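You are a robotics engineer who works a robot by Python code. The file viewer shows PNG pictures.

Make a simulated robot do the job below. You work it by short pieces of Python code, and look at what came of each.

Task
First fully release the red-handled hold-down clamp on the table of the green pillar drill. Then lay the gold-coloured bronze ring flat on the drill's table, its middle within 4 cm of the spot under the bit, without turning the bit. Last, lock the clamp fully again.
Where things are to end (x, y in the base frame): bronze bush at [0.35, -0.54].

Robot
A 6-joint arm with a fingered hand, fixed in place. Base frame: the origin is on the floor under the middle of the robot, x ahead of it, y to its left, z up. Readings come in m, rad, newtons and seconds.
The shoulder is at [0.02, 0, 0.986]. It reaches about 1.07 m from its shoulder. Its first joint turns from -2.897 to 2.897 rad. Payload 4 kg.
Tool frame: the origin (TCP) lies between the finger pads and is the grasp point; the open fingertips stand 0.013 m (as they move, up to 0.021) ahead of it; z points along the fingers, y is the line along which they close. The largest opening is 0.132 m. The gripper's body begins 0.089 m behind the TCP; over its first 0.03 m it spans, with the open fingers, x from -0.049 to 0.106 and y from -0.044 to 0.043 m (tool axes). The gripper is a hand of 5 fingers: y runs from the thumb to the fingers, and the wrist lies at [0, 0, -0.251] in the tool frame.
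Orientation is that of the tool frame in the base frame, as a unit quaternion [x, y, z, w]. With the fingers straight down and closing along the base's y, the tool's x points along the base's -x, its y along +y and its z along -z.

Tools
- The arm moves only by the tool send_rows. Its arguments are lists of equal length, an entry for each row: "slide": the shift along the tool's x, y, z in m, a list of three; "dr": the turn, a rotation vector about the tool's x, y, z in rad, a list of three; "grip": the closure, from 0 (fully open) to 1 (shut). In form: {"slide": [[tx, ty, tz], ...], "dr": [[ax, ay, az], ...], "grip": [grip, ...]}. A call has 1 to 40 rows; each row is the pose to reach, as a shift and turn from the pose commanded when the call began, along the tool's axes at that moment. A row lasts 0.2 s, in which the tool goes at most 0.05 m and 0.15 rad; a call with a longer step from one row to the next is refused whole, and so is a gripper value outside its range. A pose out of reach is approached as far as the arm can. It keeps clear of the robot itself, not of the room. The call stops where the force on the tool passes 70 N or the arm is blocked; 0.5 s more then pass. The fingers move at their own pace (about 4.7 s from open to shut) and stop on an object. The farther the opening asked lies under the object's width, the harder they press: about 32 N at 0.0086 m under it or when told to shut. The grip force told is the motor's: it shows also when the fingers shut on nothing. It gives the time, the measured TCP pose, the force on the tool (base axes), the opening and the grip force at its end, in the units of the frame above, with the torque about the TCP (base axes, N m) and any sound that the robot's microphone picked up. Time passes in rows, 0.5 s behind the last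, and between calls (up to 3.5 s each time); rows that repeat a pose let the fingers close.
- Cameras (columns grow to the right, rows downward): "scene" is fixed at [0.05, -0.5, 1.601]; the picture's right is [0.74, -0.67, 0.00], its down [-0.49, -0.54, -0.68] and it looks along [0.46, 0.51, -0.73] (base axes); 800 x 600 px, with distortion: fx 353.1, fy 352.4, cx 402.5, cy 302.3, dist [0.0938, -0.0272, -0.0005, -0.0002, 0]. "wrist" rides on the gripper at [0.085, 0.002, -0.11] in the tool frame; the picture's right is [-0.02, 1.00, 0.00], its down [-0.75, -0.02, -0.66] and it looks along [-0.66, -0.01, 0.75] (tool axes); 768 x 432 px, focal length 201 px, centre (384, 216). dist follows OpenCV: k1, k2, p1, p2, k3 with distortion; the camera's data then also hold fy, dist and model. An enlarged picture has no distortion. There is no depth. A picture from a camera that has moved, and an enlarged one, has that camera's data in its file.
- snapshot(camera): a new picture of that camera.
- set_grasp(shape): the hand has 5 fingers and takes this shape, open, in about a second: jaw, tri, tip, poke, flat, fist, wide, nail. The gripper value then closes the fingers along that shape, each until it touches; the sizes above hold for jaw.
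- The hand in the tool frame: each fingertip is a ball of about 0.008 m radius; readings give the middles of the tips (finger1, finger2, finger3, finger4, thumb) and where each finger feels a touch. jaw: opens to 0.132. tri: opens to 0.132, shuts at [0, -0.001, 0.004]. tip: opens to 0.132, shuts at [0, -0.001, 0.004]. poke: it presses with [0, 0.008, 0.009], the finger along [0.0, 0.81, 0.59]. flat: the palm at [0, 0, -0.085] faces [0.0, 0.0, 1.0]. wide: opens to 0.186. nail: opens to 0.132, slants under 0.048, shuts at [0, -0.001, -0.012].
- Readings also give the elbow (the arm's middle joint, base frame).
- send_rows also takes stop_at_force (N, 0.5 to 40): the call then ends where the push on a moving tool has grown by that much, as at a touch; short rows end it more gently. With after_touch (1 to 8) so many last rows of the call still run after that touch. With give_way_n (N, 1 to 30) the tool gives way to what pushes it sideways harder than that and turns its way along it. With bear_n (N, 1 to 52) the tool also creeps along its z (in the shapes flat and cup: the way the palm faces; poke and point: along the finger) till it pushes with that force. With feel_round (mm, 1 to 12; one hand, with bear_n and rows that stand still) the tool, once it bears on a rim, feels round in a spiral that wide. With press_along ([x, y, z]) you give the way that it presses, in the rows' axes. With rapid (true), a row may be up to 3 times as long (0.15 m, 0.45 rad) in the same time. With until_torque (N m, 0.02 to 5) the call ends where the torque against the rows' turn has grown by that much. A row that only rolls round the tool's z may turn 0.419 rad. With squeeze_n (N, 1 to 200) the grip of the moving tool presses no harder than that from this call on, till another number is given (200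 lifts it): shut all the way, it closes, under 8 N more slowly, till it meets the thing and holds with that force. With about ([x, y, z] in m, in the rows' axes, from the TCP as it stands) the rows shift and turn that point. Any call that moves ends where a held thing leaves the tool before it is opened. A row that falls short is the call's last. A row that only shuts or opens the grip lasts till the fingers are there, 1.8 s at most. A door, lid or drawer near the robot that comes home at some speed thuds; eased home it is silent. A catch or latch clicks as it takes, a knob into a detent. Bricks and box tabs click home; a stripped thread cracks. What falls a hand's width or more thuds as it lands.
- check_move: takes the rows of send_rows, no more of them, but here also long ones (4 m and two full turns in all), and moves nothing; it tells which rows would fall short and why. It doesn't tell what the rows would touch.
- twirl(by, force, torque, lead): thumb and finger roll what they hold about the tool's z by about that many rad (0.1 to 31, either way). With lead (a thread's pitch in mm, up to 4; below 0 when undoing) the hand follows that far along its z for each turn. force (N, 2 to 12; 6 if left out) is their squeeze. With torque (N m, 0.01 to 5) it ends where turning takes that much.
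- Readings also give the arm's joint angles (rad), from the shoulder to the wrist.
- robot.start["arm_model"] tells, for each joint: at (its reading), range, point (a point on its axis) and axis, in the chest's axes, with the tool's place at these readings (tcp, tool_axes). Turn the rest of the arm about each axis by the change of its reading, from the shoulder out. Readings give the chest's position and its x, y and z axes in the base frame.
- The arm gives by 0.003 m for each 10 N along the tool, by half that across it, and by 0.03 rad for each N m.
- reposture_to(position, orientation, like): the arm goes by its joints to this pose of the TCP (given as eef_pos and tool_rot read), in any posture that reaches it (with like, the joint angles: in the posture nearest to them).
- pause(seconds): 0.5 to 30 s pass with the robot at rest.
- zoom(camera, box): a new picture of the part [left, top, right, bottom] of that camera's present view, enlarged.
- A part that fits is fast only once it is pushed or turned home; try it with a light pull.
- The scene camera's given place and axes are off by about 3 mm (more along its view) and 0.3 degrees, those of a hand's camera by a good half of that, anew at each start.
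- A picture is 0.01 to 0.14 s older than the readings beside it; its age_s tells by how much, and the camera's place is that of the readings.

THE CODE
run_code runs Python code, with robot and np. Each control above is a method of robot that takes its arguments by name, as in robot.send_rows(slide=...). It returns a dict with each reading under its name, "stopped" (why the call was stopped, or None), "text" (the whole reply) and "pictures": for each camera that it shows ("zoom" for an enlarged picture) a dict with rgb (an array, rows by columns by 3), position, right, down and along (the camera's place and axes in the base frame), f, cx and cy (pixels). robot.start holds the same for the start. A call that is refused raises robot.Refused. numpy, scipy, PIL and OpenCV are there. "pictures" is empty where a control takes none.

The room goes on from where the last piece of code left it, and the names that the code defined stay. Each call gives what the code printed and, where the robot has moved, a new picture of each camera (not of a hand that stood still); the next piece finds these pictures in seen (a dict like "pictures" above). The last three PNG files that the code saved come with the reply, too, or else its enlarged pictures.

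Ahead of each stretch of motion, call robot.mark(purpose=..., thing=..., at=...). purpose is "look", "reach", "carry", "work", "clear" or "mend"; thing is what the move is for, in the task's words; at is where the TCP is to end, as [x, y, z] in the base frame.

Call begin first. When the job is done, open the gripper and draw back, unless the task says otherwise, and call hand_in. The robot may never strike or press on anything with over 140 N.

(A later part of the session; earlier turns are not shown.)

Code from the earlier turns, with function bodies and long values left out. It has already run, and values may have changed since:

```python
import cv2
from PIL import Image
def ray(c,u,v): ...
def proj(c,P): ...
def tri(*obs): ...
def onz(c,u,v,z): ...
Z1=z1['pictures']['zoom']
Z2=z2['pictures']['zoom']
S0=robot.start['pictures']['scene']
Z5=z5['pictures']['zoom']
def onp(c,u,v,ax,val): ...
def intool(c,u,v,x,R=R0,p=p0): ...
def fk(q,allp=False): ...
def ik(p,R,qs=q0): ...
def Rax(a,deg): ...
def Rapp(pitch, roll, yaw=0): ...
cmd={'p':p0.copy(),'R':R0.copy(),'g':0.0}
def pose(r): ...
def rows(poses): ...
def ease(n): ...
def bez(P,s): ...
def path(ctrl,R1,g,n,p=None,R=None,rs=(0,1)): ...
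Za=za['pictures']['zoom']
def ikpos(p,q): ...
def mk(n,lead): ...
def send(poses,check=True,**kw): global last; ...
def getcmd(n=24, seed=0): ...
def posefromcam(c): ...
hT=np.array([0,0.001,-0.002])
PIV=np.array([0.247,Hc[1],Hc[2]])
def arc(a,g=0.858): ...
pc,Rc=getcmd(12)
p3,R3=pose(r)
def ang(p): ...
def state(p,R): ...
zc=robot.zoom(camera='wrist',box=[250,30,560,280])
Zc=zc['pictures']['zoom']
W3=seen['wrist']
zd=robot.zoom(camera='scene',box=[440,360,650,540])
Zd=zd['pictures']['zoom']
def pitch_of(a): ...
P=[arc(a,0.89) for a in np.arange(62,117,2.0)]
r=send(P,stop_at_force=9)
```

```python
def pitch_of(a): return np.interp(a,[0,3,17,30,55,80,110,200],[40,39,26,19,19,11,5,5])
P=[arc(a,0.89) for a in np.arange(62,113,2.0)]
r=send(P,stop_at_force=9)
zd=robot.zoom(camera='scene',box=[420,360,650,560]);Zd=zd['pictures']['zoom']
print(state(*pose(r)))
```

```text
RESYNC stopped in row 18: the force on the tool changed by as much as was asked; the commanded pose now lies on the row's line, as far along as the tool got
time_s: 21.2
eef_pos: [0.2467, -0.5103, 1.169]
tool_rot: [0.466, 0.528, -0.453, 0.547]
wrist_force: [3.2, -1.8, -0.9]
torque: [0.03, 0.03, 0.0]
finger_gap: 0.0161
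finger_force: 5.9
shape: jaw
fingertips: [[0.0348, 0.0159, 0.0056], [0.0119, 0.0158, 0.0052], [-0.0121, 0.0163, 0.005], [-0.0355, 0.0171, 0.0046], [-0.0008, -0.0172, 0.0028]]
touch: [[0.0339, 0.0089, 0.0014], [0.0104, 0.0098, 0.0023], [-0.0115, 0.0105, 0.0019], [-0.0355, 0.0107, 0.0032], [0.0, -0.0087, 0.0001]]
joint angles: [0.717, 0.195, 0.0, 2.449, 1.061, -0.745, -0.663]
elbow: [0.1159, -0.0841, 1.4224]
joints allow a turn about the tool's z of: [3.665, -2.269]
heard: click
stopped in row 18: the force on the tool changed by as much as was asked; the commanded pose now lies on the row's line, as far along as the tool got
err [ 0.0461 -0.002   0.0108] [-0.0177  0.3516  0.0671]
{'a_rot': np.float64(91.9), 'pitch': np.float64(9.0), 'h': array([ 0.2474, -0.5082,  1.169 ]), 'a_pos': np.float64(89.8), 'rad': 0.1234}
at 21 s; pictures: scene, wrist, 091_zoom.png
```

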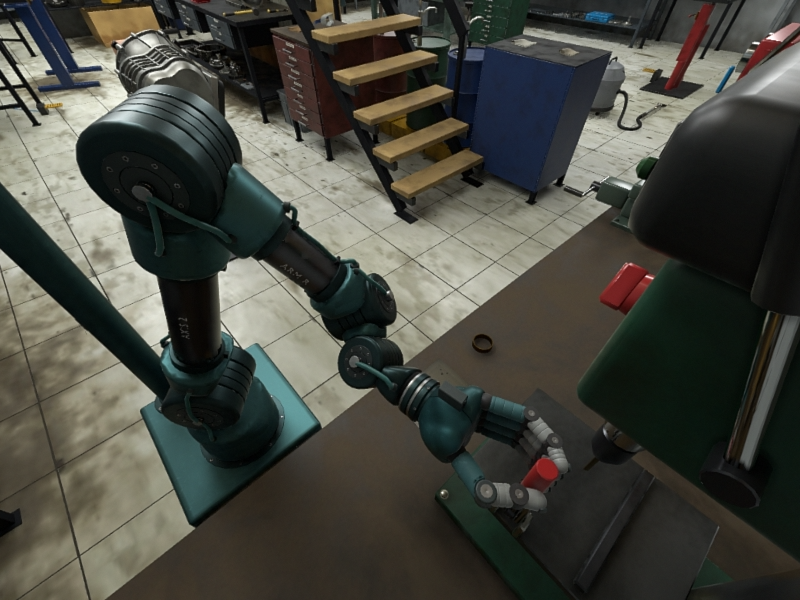

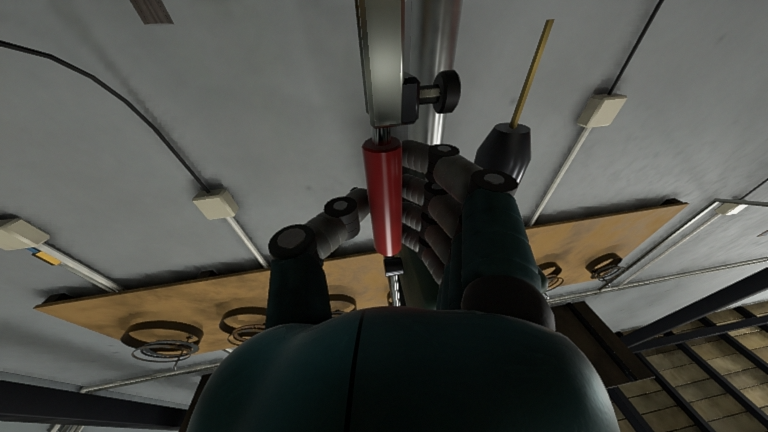

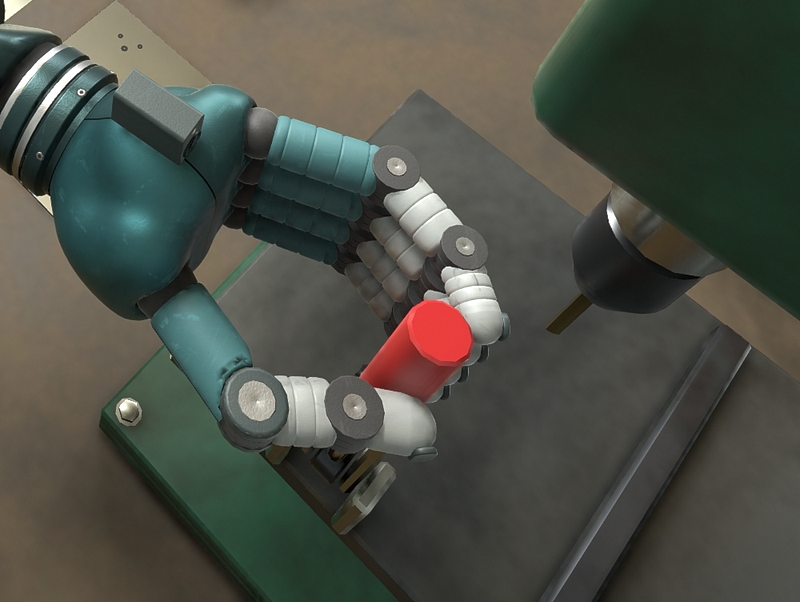

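```python
W4=seen['wrist'];p4,R4=pose(r);r4=r
zc=robot.zoom(camera='wrist',box=[250,0,580,290]);Zc=zc['pictures']['zoom']
PS=np.array([0.2465,-0.5042,1.048])
for a in (0,86,88,90,92,94): print(a,proj(Zd,PS+Rax([0,-1,0],a)@[0.163,0,0]),proj(W4,PS+Rax([0,-1,0],a)@[0.163,0,0]))
print(tri((Zd,441,331),(W4,388,250)))
print('pad',onp(W4,450,92,1,-0.5042),onp(W4,452,70,1,-0.5042),onp(W4,448,113,1,-0.5042))
print('bit',tri((Z1,463,264),(W4,550,20)))
pc,Rc=getcmd(12);print(state(pc,Rc))
# hand shape from above
for n,(u,v,x) in dict(f4DIP=(464,246,-0.045),f4PIP=(397,166,-0.046),f4MCP=(258,122,-0.045),thDIP=(354,406,-0.011),thPIP=(256,402,-0.012),boxA=(197,120,-0.06),boxB=(135,71,-0.06),boxC=(113,100,-0.06),boxD=(184,140,-0.06)).items(): print(n,intool(Zd,u,v,x,R4,p4))
```

```text
0 [526.125  218.5579] [ 855.4878 -146.8476]
86 [459.1107 308.4149] [401.8758 245.5258]
88 [450.1544 319.5956] [394.9367 246.8803]
90 [440.8807 331.1605] [387.955  248.0823]
92 [431.3049 343.0901] [380.9219 249.1321]
94 [421.4442 355.363 ] [373.8279 250.0293]
(array([ 0.2461, -0.5039,  1.2127]), [0.0004, 0.0004])
pad [ 0.2801 -0.5042  1.1057] [ 0.2796 -0.5042  1.0973] [ 0.2807 -0.5042  1.1147]
bit (array([ 0.3485, -0.5392,  1.083 ]), [0.0004, 0.0004])
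n 8 res 0.0013 cmd [ 0.245  -0.5089  1.1683] dp [-0.0017  0.0014 -0.0007] dR [ 0.0058  0.0002 -0.0004]
{'a_rot': np.float64(91.8), 'pitch': np.float64(8.9), 'h': array([ 0.2457, -0.5068,  1.1683]), 'a_pos': np.float64(90.6), 'rad': 0.1227}
f4DIP [-0.045   0.0327 -0.0118]
f4PIP [-0.046   0.045  -0.0433]
f4MCP [-0.045   0.0292 -0.0926]
thDIP [-0.011  -0.0261 -0.0163]
thPIP [-0.012  -0.0466 -0.0437]
boxA [-0.06    0.0081 -0.1085]
boxB [-0.06    0.0107 -0.138 ]
boxC [-0.06   -0.0044 -0.1375]
boxD [-0.06   -0.0016 -0.108 ]
at 21 s; pictures: scene, wrist, 093_zoom.png
```

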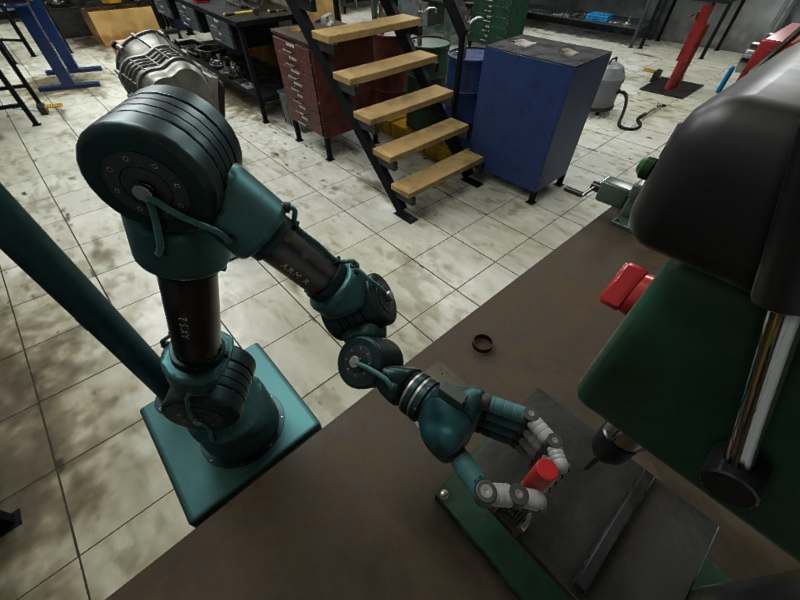

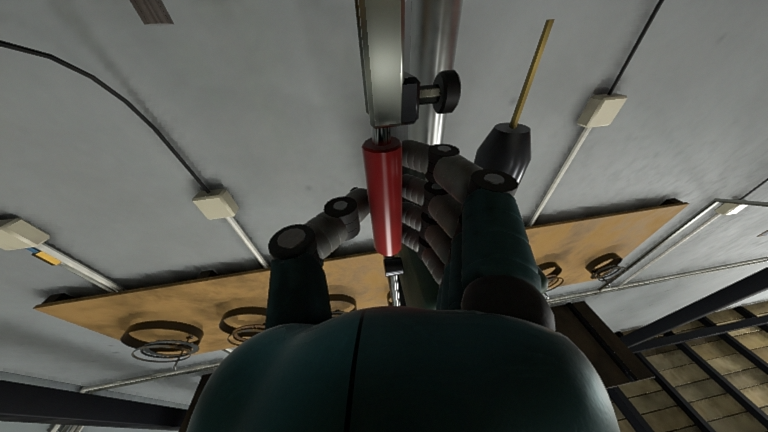

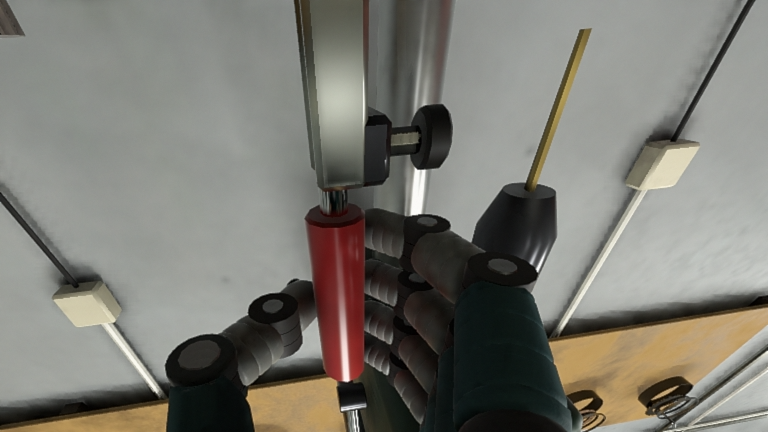

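```python
cmd['p'],cmd['R']=pc,Rc
pOpen,ROpen=pc.copy(),Rc.copy()
RING=np.array([0.5588,-0.2377,0.8725])
Rp=Rapp(45,-90,0)
preR=RING-0.09*Rp[:,2]
a0=pc+[0.001,0,0]
back=a0-0.06*Rc[:,2]
P1=[(a0,Rc,0.72)]+path([a0-0.12*Rc[:,2],np.array([0.33,-0.25,1.17]),preR+[-0.02,0.03,0.10],preR],Rp,0.6,26,p=a0,R=Rc,rs=(0.15,1))
q=np.array(r['joint angles'])
for p,R,g in P1[::2]:
    q,e=ik(p,R,q);print(p,q.round(2),round(e,4))
print(robot.check_move(**rows(P1))['text'])
print('bench edge',onz(S0,322,428,0.8625),onz(S0,560,250,0.8625))
```

```text
[ 0.246  -0.5089  1.1683] [ 0.72  0.19  0.    2.45  1.05 -0.74 -0.67] 0.0
[ 0.2451 -0.502   1.1683] [ 0.7   0.19  0.    2.47  1.08 -0.73 -0.64] 0.0
[ 0.2442 -0.4814  1.1682] [ 0.64  0.17  0.    2.52  1.16 -0.7  -0.56] 0.0
[ 0.248  -0.4477  1.1673] [ 0.52  0.14  0.    2.57  1.23 -0.59 -0.52] 0.0041
[ 0.2627 -0.4028  1.1638] [ 0.33  0.09  0.    2.57  1.26 -0.36 -0.53] 0.012
[ 0.2927 -0.3503  1.1541] [ 0.09  0.1   0.    2.57  1.34 -0.12 -0.48] 0.0065
[ 0.3383 -0.2959  1.1349] [-0.1   0.15  0.    2.49  1.36  0.1  -0.45] 0.0
[ 0.3945 -0.2462  1.1051] [-0.21  0.25  0.    2.33  1.33  0.27 -0.47] 0.0
[ 0.4516 -0.2071  1.0669] [-0.24  0.37  0.    2.15  1.28  0.38 -0.49] 0.0
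[ 0.5    -0.1822  1.0258] [-0.23  0.47  0.    2.    1.2   0.46 -0.5 ] 0.0
[ 0.5331 -0.1711  0.9884] [-0.21  0.55  0.    1.9   1.12  0.52 -0.5 ] 0.0
[ 0.5507 -0.1698  0.9596] [-0.17  0.59  0.    1.84  1.05  0.54 -0.49] 0.0
[ 0.5574 -0.1725  0.942 ] [-0.15  0.61  0.    1.82  0.99  0.56 -0.47] 0.0
[ 0.5588 -0.1741  0.9361] [-0.14  0.62  0.    1.82  0.97  0.56 -0.47] 0.0
would fall short: row 7, 8, 9, 10, 11, 12 (row 7: joint 3 at its end (1 is at the shoulder); short by 0.011 m and 0.0 rad; another posture of the arm reaches the last pose)
fingertips at the last pose, as now bent (base frame): [[0.574, -0.154, 0.907], [0.575, -0.171, 0.923], [0.575, -0.187, 0.94], [0.576, -0.204, 0.956], [0.542, -0.178, 0.933]]
bench edge [ 0.1382 -0.1473  0.8625] [ 1.0426 -0.1606  0.8625]
at 21 s; pictures: scene, wrist
```

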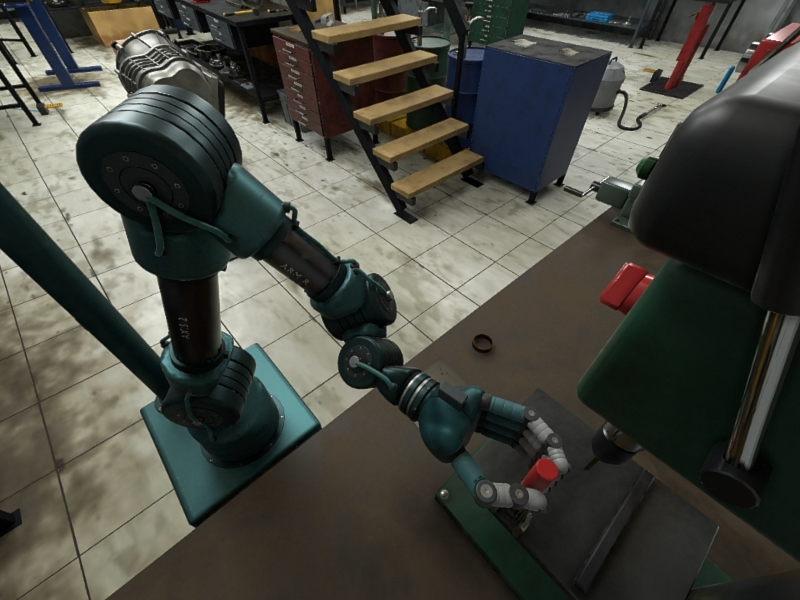

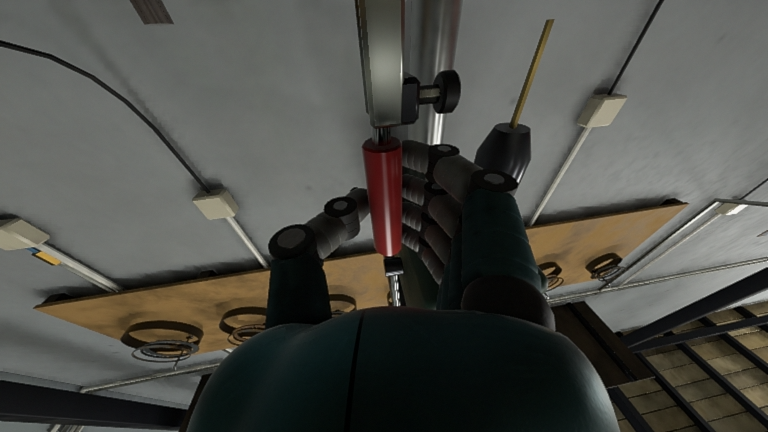

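```python
P1=[(a0,Rc,0.70)]+path([a0+[-0.012,0.075,0],np.array([0.40,-0.36,1.19]),preR+[-0.02,0.0,0.11],preR],Rp,0.4,22,p=a0,R=Rc,rs=(0.12,0.9))
q=np.array(r['joint angles'])
for p,R,g in P1[:10]:
    q,e=ik(p,R,q);print(p,q.round(2),round(e,4))
t=robot.check_move(**rows(P1))['text'];print(t)
if t.startswith('every'):
    robot.mark(purpose='clear',thing='red handle of the hold-down clamp',at=P1[5][0].tolist())
    r=send(P1[:1])
    robot.mark(purpose='reach',thing='bronze ring',at=RING.tolist())
    r=send(P1[1:])
    r=robot.set_grasp(shape='tip');last=r;cmd['g']=0;print(r['text'])
    zd=robot.zoom(camera='scene',box=[390,220,570,370]);Zd=zd['pictures']['zoom']
    zc=robot.zoom(camera='wrist',box=[180,60,680,340]);Zc=zc['pictures']['zoom']
    ze=robot.zoom(camera='scene',box=[420,360,650,560]);Ze=ze['pictures']['zoom']
```

```text
[ 0.246  -0.5089  1.1683] [ 0.72  0.19  0.    2.45  1.05 -0.74 -0.67] 0.0
[ 0.2458 -0.5074  1.1683] [ 0.71  0.19  0.    2.45  1.06 -0.74 -0.66] 0.0
[ 0.2455 -0.5029  1.1683] [ 0.7   0.19  0.    2.47  1.08 -0.73 -0.65] 0.0
[ 0.246  -0.4954  1.1685] [ 0.68  0.18  0.    2.48  1.11 -0.72 -0.62] 0.0
[ 0.2486 -0.485   1.1687] [ 0.64  0.17  0.    2.5   1.12 -0.68 -0.61] 0.0
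[ 0.2546 -0.4717  1.1689] [ 0.59  0.14  0.    2.5   1.13 -0.61 -0.62] 0.0
[ 0.2654 -0.4554  1.1687] [ 0.52  0.12  0.    2.49  1.13 -0.52 -0.63] 0.0
[ 0.2817 -0.436   1.1672] [ 0.43  0.1   0.    2.47  1.14 -0.4  -0.65] 0.0
[ 0.3036 -0.4135  1.1635] [ 0.33  0.1   0.    2.43  1.16 -0.26 -0.67] 0.0
[ 0.3304 -0.3879  1.1568] [ 0.23  0.11  0.    2.38  1.17 -0.12 -0.68] 0.0
every row is in reach
fingertips at the last pose, as now bent (base frame): [[0.574, -0.154, 0.907], [0.575, -0.171, 0.923], [0.575, -0.187, 0.94], [0.576, -0.204, 0.956], [0.542, -0.178, 0.933]]
time_s: 21.9
eef_pos: [0.2465, -0.5103, 1.1686]
tool_rot: [0.467, 0.527, -0.453, 0.547]
wrist_force: [0.2, -0.9, -0.1]
torque: [0.03, -0.01, 0.02]
finger_gap: 0.0172
finger_force: 0.0
shape: jaw
fingertips: [[0.035, 0.0173, 0.0047], [0.0118, 0.0174, 0.0044], [-0.0121, 0.0172, 0.0049], [-0.0343, 0.0188, 0.0061], [0.0004, -0.0184, 0.0033]]
joint angles: [0.717, 0.197, 0.0, 2.45, 1.065, -0.744, -0.658]
elbow: [0.1162, -0.0828, 1.4241]
joints allow a turn about the tool's z of: [3.665, -2.269]
err [ 0.0005 -0.0014  0.0003] [-0.0056 -0.0022 -0.0016]
time_s: 27.1
eef_pos: [0.5598, -0.1748, 0.9373]
tool_rot: [0.653, 0.652, -0.272, 0.272]
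wrist_force: [0.1, 0.9, 0.3]
torque: [-0.02, 0.03, -0.03]
finger_gap: 0.0786
finger_force: 0.0
shape: jaw
fingertips: [[0.0352, 0.047, 0.0047], [0.0119, 0.047, 0.005], [-0.0121, 0.047, 0.005], [-0.0351, 0.0483, 0.0049], [-0.0004, -0.0498, 0.0033]]
joint angles: [-0.134, 0.621, 0.0, 1.819, 0.976, 0.555, -0.471]
elbow: [0.3134, 0.0417, 1.3319]
joints allow a turn about the tool's z of: [3.491, -2.443]
err [ 0.001  -0.0007  0.0012] [-0.0045 -0.0005 -0.0013]
time_s: 28.0
eef_pos: [0.5599, -0.1747, 0.9373]
tool_rot: [0.653, 0.652, -0.271, 0.273]
wrist_force: [-0.4, 0.9, -0.2]
torque: [0.03, 0.01, 0.01]
finger_gap: 0.1298
finger_force: 0.0
shape: tip
fingertips: [[0.0345, 0.099, -0.0103], [0.0118, 0.0737, 0.0046], [-0.0114, 0.0726, 0.0049], [-0.035, 0.0989, -0.0095], [0.0002, -0.0724, 0.0035]]
joint angles: [-0.134, 0.621, 0.0, 1.819, 0.976, 0.553, -0.469]
elbow: [0.3134, 0.0417, 1.3319]
chest position: [-0.0005, -0.0002, 0.9858]
chest axes: [[1.0, 0.0, 0.0], [0.0, 1.0, 0.0], [0.0, 0.0, 1.0]]
at 28 s; pictures: scene, wrist, 115_zoom.png, 116_zoom.png, 117_zoom.png
```

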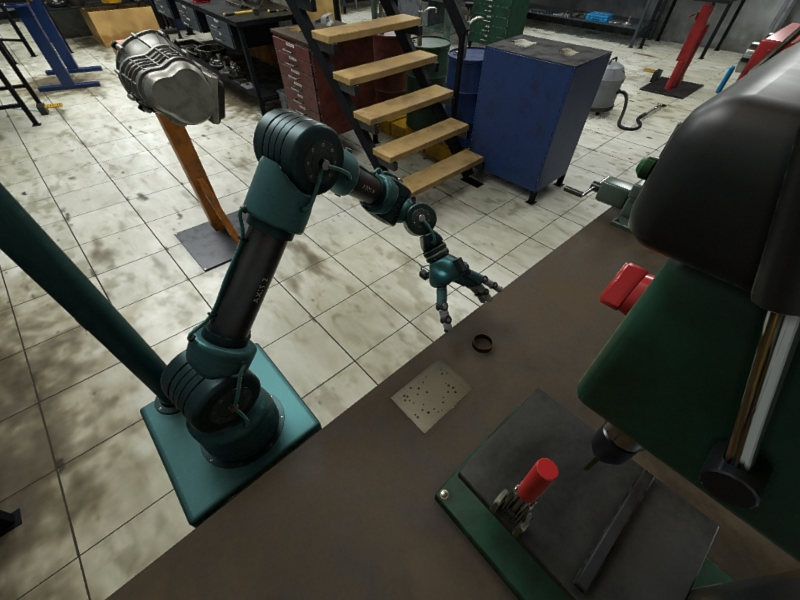

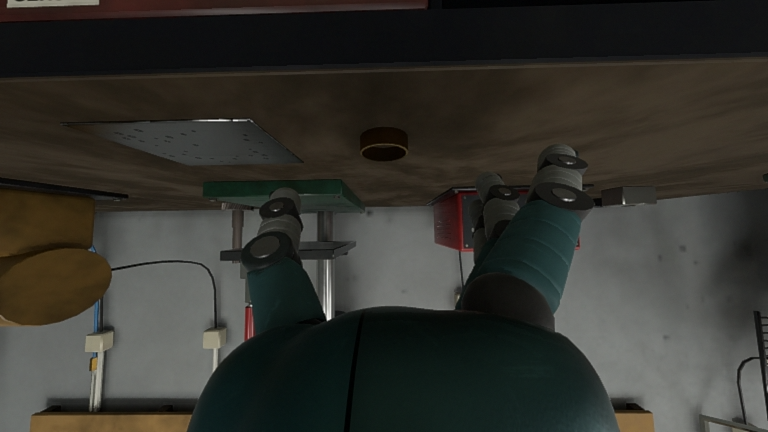

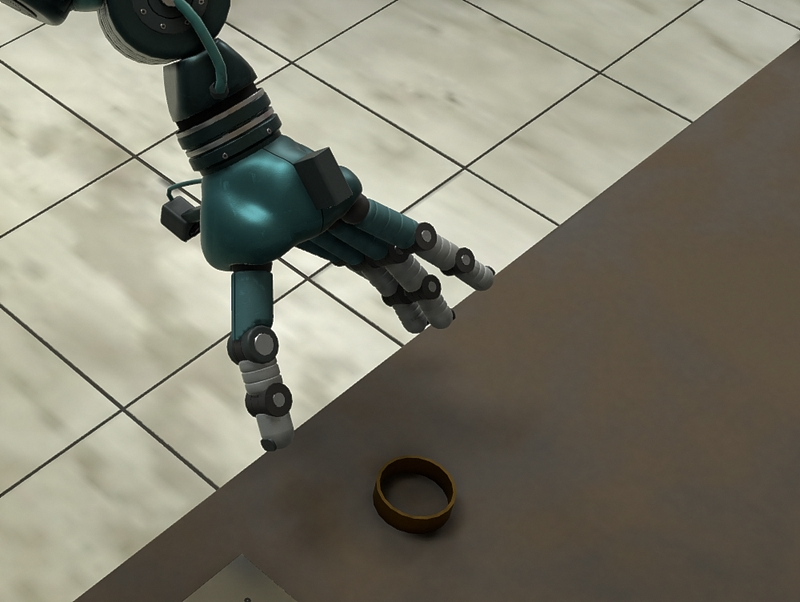

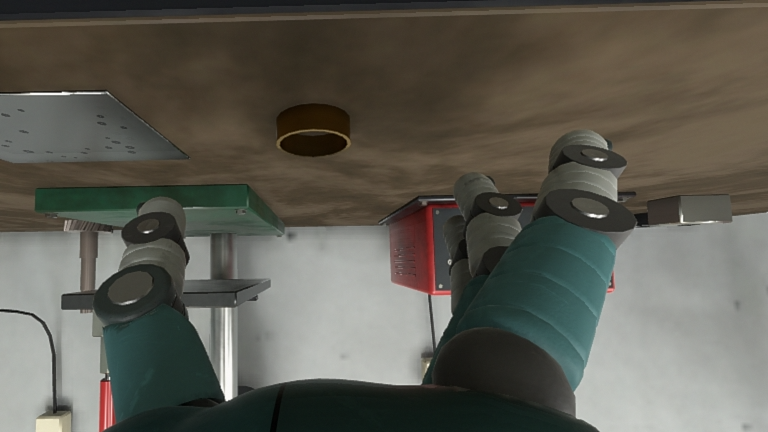

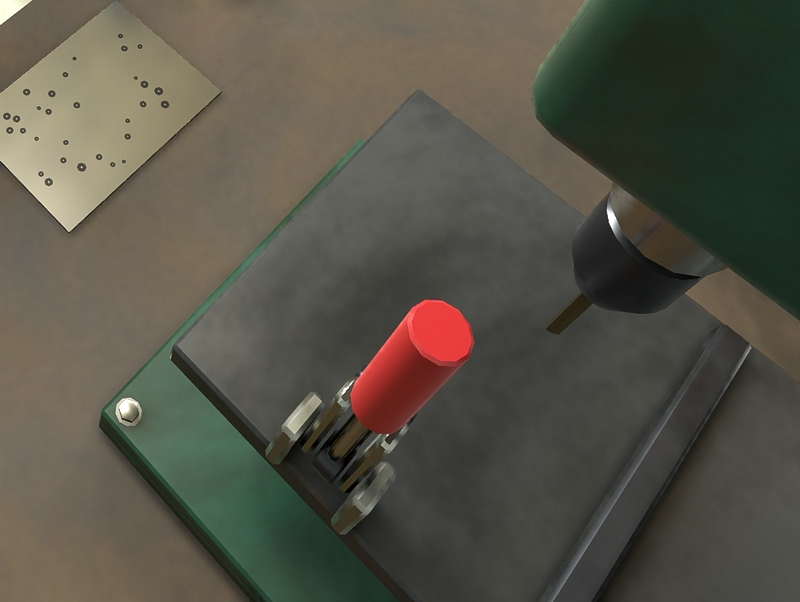

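```python
p5,R5=pose(r);W5=seen['wrist']
zf=robot.zoom(camera='wrist',box=[334,116,434,172]);Zf=zf['pictures']['zoom']
print(tri((Z2,380,290),(Zc,313.5,143)),tri((Z5,367,246),(Zc,313.5,143)),tri((Za,338,108),(Zc,313.5,143)))
for f,uv in zip(np.array(r['fingertips'])[[1,2,3,4]],((414,320),(440,316),(481,278),(277,435))):
    print(proj(Zd,p5+R5@f),uv)
def overlay(c,pts,name,col=(0,255,0)):
    im=np.ascontiguousarray(c['rgb']).copy()
    for P in pts:
        u,v=proj(c,P);cv2.circle(im,(int(round(u)),int(round(v))),1,col,-1)
    Image.fromarray(im).save(name)
def ringpts(c,ztop,h=0.0155,rr=0.025): return [np.array([c[0]+rr*np.cos(t),c[1]+rr*np.sin(t),z]) for t in np.linspace(0,2*np.pi,48) for z in (ztop,ztop-h)]
Pr=tri((Z2,380,290),(Zc,313.5,143),(Z5,367,246))[0];print(Pr)
overlay(Zf,ringpts(Pr,Pr[2]),'o1.png');overlay(Z2,ringpts(Pr,Pr[2]),'o2.png')
```

```text
(array([ 0.5601, -0.2378,  0.8784]), [0.001, 0.001]) (array([ 0.5599, -0.238 ,  0.8782]), [0.0013, 0.0013]) (array([ 0.5589, -0.2395,  0.8769]), [0.0024, 0.0024])
[419.6085 318.8067] (414, 320)
[443.0698 316.2266] (440, 316)
[485.0277 272.0845] (481, 278)
[275.9523 434.4649] (277, 435)
[ 0.5597 -0.2378  0.8782]
at 28 s; pictures: o1.png, o2.png
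```

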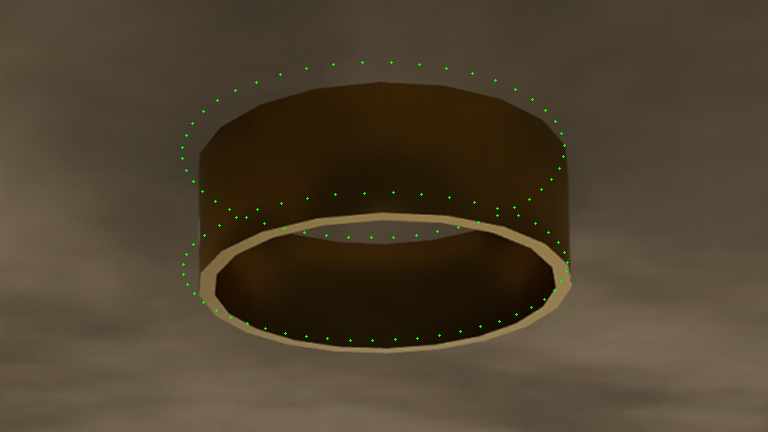

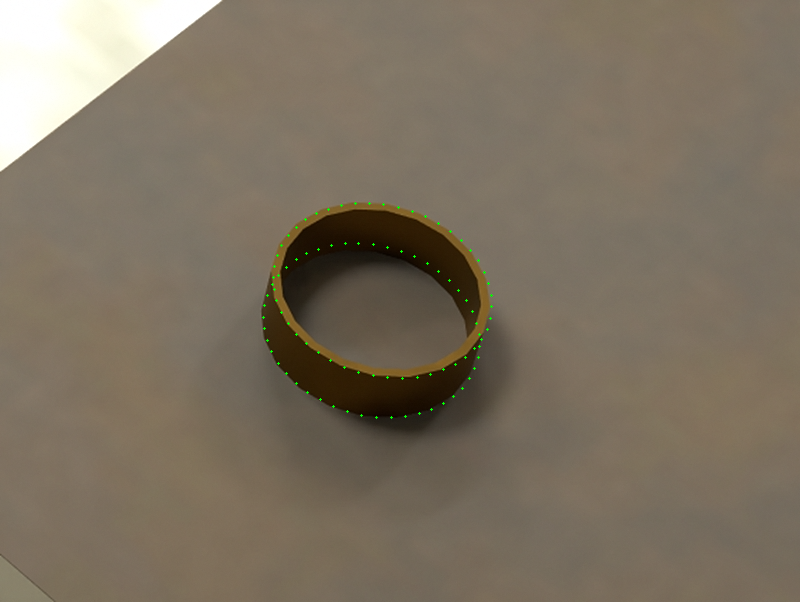

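```python
def gframe(th,f2):
    th=np.array(th);f2=np.array(f2);y=(f2-th)/np.linalg.norm(f2-th);z=np.array([0,0,1.]);z=z-y*(y@z);z/=np.linalg.norm(z)
    return (th+f2)/2+y*0.0005,np.c_[np.cross(y,z),y,z]
gM,gF=gframe([0,-0.034,0.003],[0.0118,0.0325,0.005])
def gpose(c,pitch=45,yaw=0):
    R=Rapp(pitch,-90,yaw)@gF.T;return np.array(c)-R@gM,R
RING=np.array([0.5597,-0.238,0.8745])
pg,Rg2=gpose(RING)
for f in ([0.0345,0.099,-0.010],[0.0118,0.041,0.005],[-0.0118,0.041,0.005],[0,-0.043,0.003],[0.106,0,-0.09]): print(pg+Rg2@f)
pre2=pg+[0,0.010,0.024]
P=path([pre2+[0,0.02,0.02],pre2],Rg2,0.5,12)
r=send(P)
zd=robot.zoom(camera='scene',box=[420,280,550,380]);Zd=zd['pictures']['zoom']
zc=robot.zoom(camera='wrist',box=[250,90,550,260]);Zc=zc['pictures']['zoom']
```

```text
[ 0.662  -0.2184  0.879 ]
[ 0.6013 -0.2389  0.8757]
[ 0.5972 -0.2554  0.8921]
[ 0.5166 -0.2371  0.8732]
[ 0.5746 -0.1016  0.8717]
time_s: 30.9
eef_pos: [0.5595, -0.2307, 0.9054]
tool_rot: [0.704, 0.598, -0.238, 0.302]
wrist_force: [-0.3, 0.3, -0.1]
torque: [0.0, 0.01, 0.03]
finger_gap: 0.0655
finger_force: 0.0
shape: tip
fingertips: [[0.0345, 0.099, -0.0103], [0.0128, 0.0408, 0.0051], [-0.0119, 0.0408, 0.0049], [-0.0349, 0.1031, -0.0114], [-0.0004, -0.0428, 0.0022]]
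joint angles: [-0.026, 0.651, 0.0, 1.866, 0.89, 0.419, -0.281]
elbow: [0.3307, 0.0046, 1.3237]
joints allow a turn about the tool's z of: [3.142, -2.618]
err [ 0.0007 -0.0013 -0.0001] [-0.0032  0.0041 -0.0009]
at 31 s; pictures: scene, wrist, 122_zoom.png, 123_zoom.png
```

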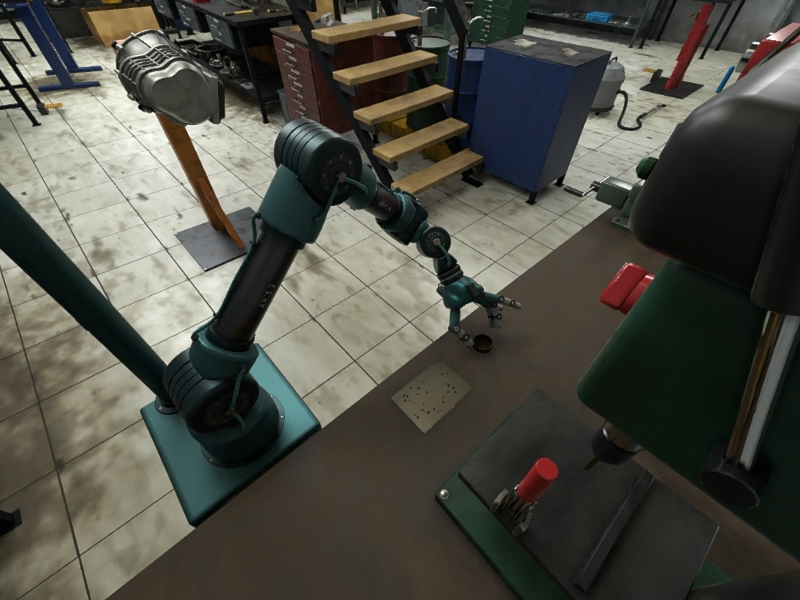

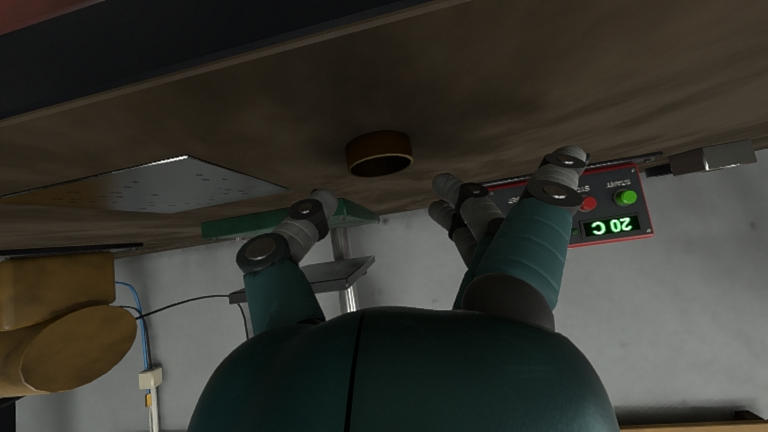

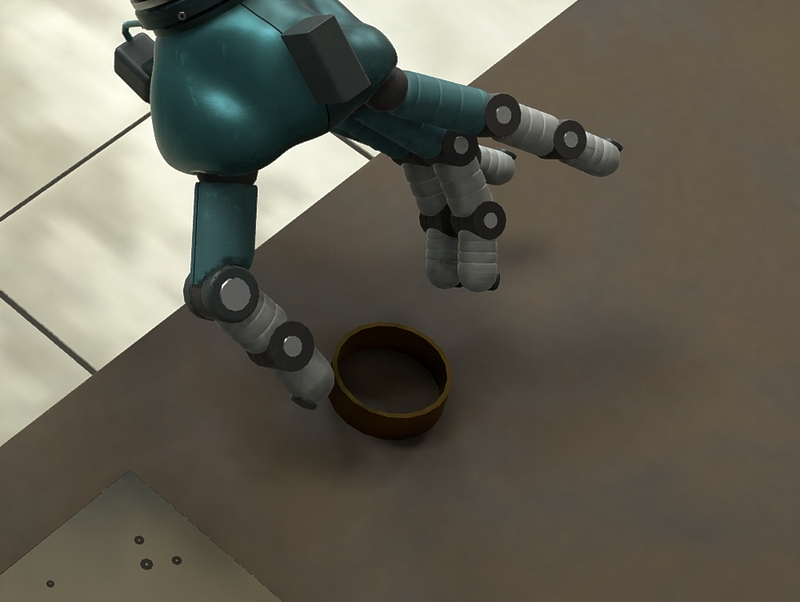

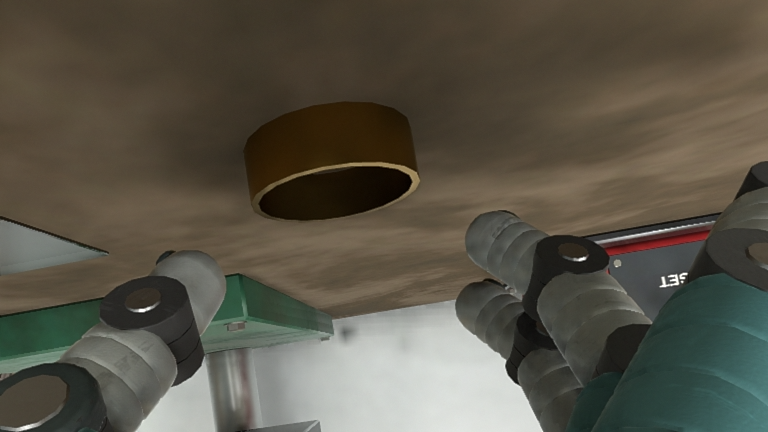

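```python
p6,R6=pose(r)
T=tri((Zd,312,384),(Zc,192,282));F2=tri((Zd,444,271),(Zc,493,238));F3=tri((Zd,478,273),(Zc,481,306));RC=tri((Zd,392,370),(Zc,336,195))
print(T,F2,F3,RC)
for f in ([0,-0.0428,0.003],[0.0118,0.0408,0.005],[-0.0118,0.0408,0.005]):print(p6+R6@f,proj(Zc,p6+R6@f))
mid=(T[0]+F2[0])/2+[0.0005,0,0]
d=RC[0]-[0,0,0.004]-mid;print('needed shift',d)
print('dia',np.linalg.norm(onp(Zc,251,205,1,RC[0][1])-onp(Zc,420,178,1,RC[0][1])))
```

```text
(array([ 0.5169, -0.2276,  0.8973]), [0.0008, 0.0008]) (array([ 0.5994, -0.2277,  0.9007]), [0.0007, 0.0007]) (array([ 0.5962, -0.2441,  0.9167]), [0.0009, 0.0009]) (array([ 0.5596, -0.2377,  0.878 ]), [0.0002, 0.0002])
[ 0.5174 -0.2284  0.8973] [192.0142 281.1449]
[ 0.6018 -0.2302  0.8994] [502.3527 234.7986]
[ 0.5978 -0.2467  0.9158] [487.4912 304.4083]
needed shift [ 0.0009 -0.01   -0.025 ]
dia 0.04949453511869178
at 31 s; pictures: none, as the robot has not moved
```

```python
pg=cmd['p']+[0.0005,-0.0092,-0.0244]
P=path([pg+[0,0,0.012],pg],Rg2,0.54,6)+[(pg,Rg2,0.67)]*2
r=send(P,stop_at_force=5,squeeze_n=14)
zd=robot.zoom(camera='scene',box=[420,280,550,380]);Zd=zd['pictures']['zoom']
zc=robot.zoom(camera='wrist',box=[280,120,520,255]);Zc=zc['pictures']['zoom']
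```

```text
time_s: 34.2
eef_pos: [0.5605, -0.2404, 0.8803]
tool_rot: [0.704, 0.598, -0.238, 0.302]
wrist_force: [-0.5, -0.2, -0.1]
mean force: [-0.09, -0.01, 0.21]
torque: [0.02, 0.0, 0.01]
finger_gap: 0.0426
finger_force: 1.8
shape: tip
fingertips: [[0.0351, 0.0893, -0.0007], [0.0125, 0.0317, 0.0052], [-0.0122, 0.0248, 0.0051], [-0.0345, 0.0891, -0.0008], [0.0003, -0.0322, 0.0032]]
touch: [-, [0.011, 0.0257, 0.0063], -, -, [0.0008, -0.0231, 0.0048]]
joint angles: [-0.005, 0.691, 0.0, 1.873, 0.867, 0.375, -0.255]
elbow: [0.3434, 0.0018, 1.3089]
joints allow a turn about the tool's z of: [3.142, -2.618]
err [ 0.0012 -0.0018 -0.0008] [-0.0032  0.0041 -0.0009]
at 34 s; pictures: scene, wrist, 127_zoom.png, 128_zoom.png
```

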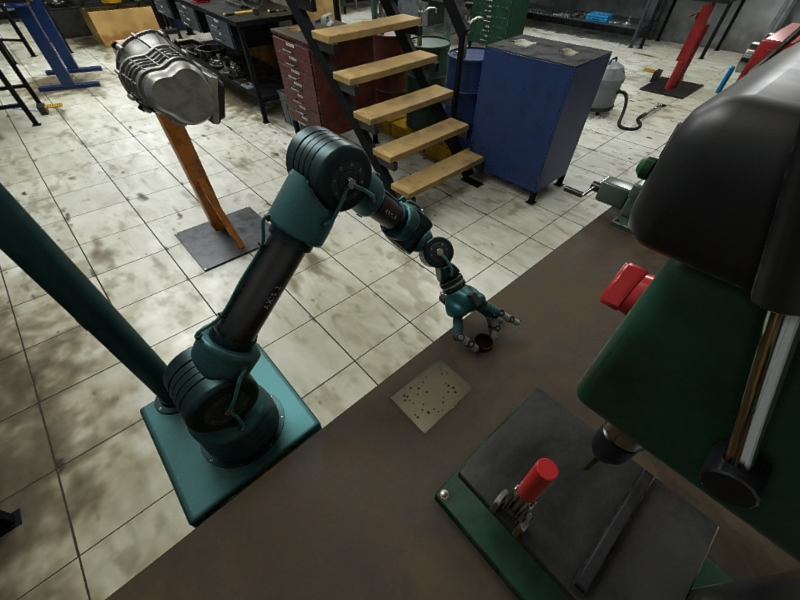

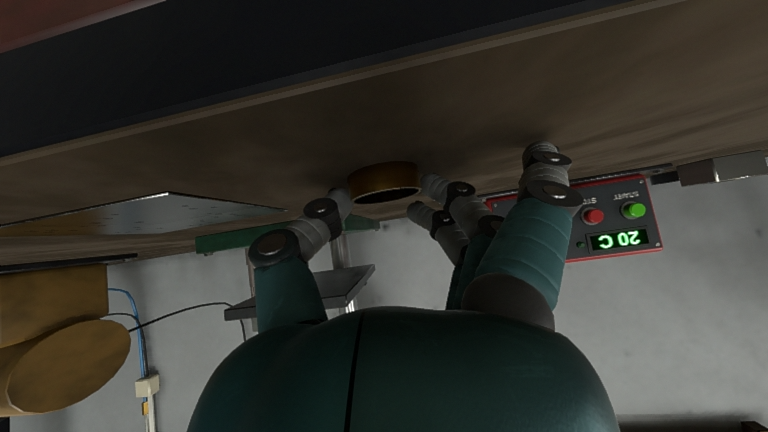

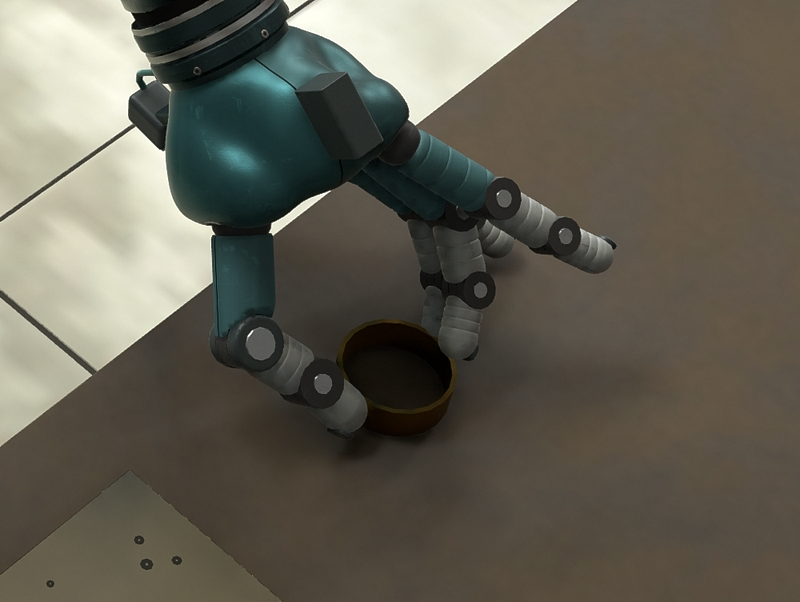

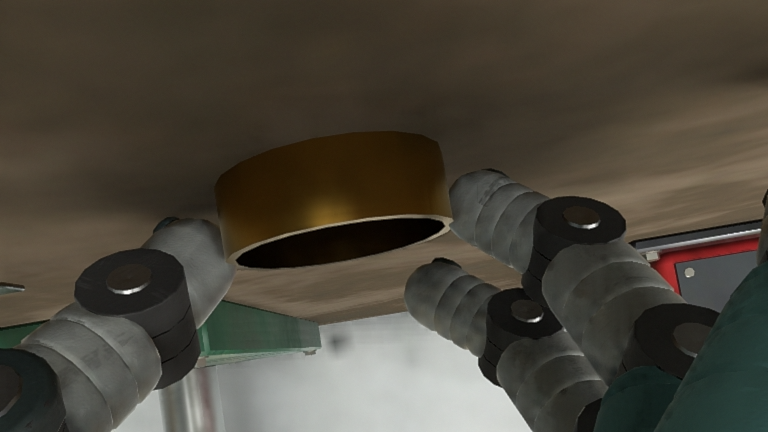

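```python
r=send([(pg,Rg2,0.71)]*2)
zd=robot.zoom(camera='scene',box=[420,280,550,380]);Zd=zd['pictures']['zoom']
zc=robot.zoom(camera='wrist',box=[280,100,620,290]);Zc=zc['pictures']['zoom']
```

```text
time_s: 35.4
eef_pos: [0.5607, -0.2404, 0.8806]
tool_rot: [0.703, 0.598, -0.237, 0.303]
wrist_force: [0.3, 0.1, 0.3]
mean force: [0.19, -0.15, -0.28]
torque: [0.01, -0.11, 0.01]
finger_gap: 0.0403
finger_force: 6.8
shape: tip
fingertips: [[0.0351, 0.0806, 0.0029], [0.0128, 0.0317, 0.0057], [-0.0114, 0.0211, 0.0041], [-0.0352, 0.0824, 0.0014], [-0.0002, -0.0294, 0.0024]]
touch: [[0.0397, 0.079, 0.007], [0.0091, 0.0269, 0.0065], -, -, [0.0004, -0.0228, 0.0044]]
joint angles: [-0.005, 0.691, 0.0, 1.873, 0.867, 0.374, -0.253]
elbow: [0.3434, 0.0018, 1.3089]
joints allow a turn about the tool's z of: [3.142, -2.618]
err [ 0.0014 -0.0018 -0.0005] [-0.0041  0.002   0.0014]
at 35 s; pictures: scene, wrist, 132_zoom.png, 133_zoom.png
```

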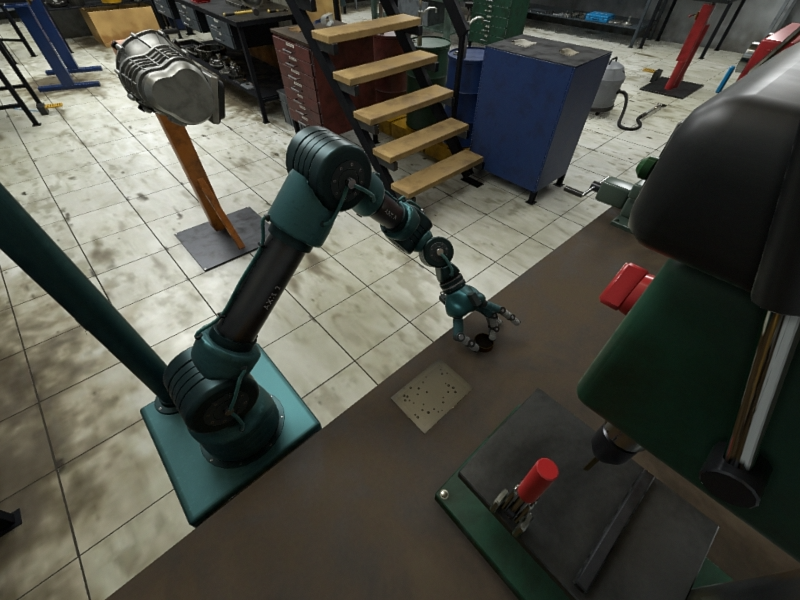

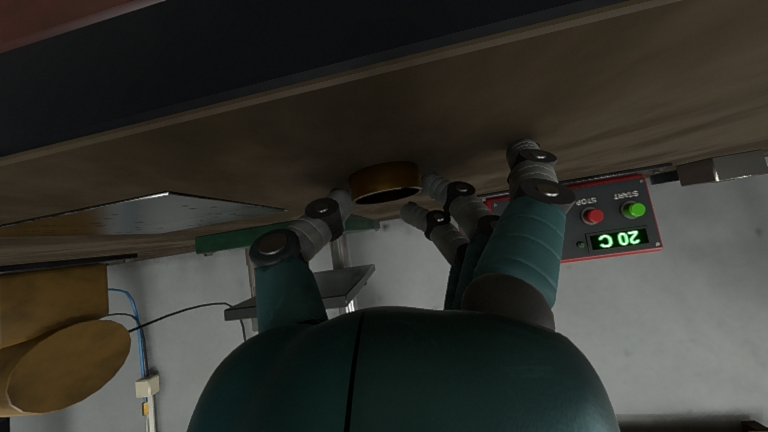

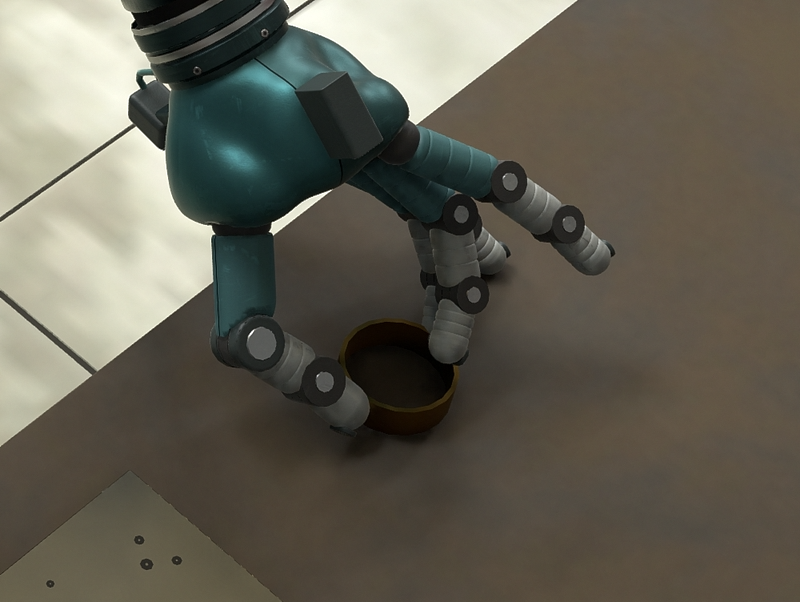

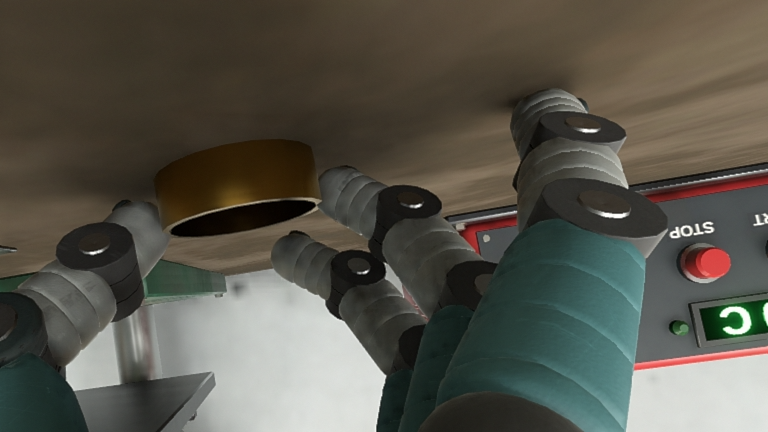

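```python
pPick,RPick=pose(r);ZcPick=Zc
ringT=Rg2.T@(np.array([0.5615,-0.2377,0.8745])-pPick);print(ringT)
TGT=np.array([0.351,-0.537,1.0245])
place=TGT-Rg2@ringT;print(place)
prePl=place+[0,0.06,0.022]
P=path([pg+[0,0,0.13],np.array([0.40,-0.27,1.10]),prePl+[0,0.10,0.02],prePl],Rg2,0.71,26)
for p,R,g in P[::3]:print(p)
robot.mark(purpose='carry',thing='bronze ring',at=place.tolist())
r=send(P)
zd=robot.zoom(camera='scene',box=[460,340,680,540]);Zd=zd['pictures']['zoom']
zc=robot.zoom(camera='wrist',box=[280,100,620,290]);Zc=zc['pictures']['zoom']
```

```text
[ 0.0063 -0.0004  0.0024]
[ 0.3502 -0.5397  1.0306]
[ 0.5593 -0.2386  0.883 ]
[ 0.5564 -0.2392  0.91  ]
[ 0.537  -0.2447  0.9604]
[ 0.4923 -0.263   1.0153]
[ 0.4342 -0.3007  1.0543]
[ 0.3858 -0.3549  1.0686]
[ 0.3596 -0.4122  1.0651]
[ 0.3512 -0.4567  1.0572]
[ 0.3502 -0.4782  1.0529]
time_s: 41.0
eef_pos: [0.351, -0.4799, 1.0535]
tool_rot: [0.703, 0.598, -0.237, 0.303]
wrist_force: [-0.1, -0.3, -0.6]
torque: [0.06, 0.02, -0.02]
finger_gap: 0.0397
finger_force: 6.5
shape: tip
fingertips: [[0.0354, 0.0785, 0.0031], [0.0119, 0.0311, 0.0059], [-0.0118, 0.0216, 0.0038], [-0.0354, 0.0778, 0.004], [-0.0002, -0.0307, 0.0022]]
touch: [-, [0.0088, 0.0257, 0.007], -, -, [-0.0001, -0.0237, 0.0034]]
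joint angles: [0.639, 0.248, 0.0, 2.012, 0.611, 0.262, -0.831]
elbow: [0.1413, -0.0906, 1.4175]
joints allow a turn about the tool's z of: [3.84, -2.094]
err [ 0.0008 -0.0002  0.0009] [-0.0041  0.002   0.0014]
at 41 s; pictures: scene, wrist, 137_zoom.png, 138_zoom.png
```

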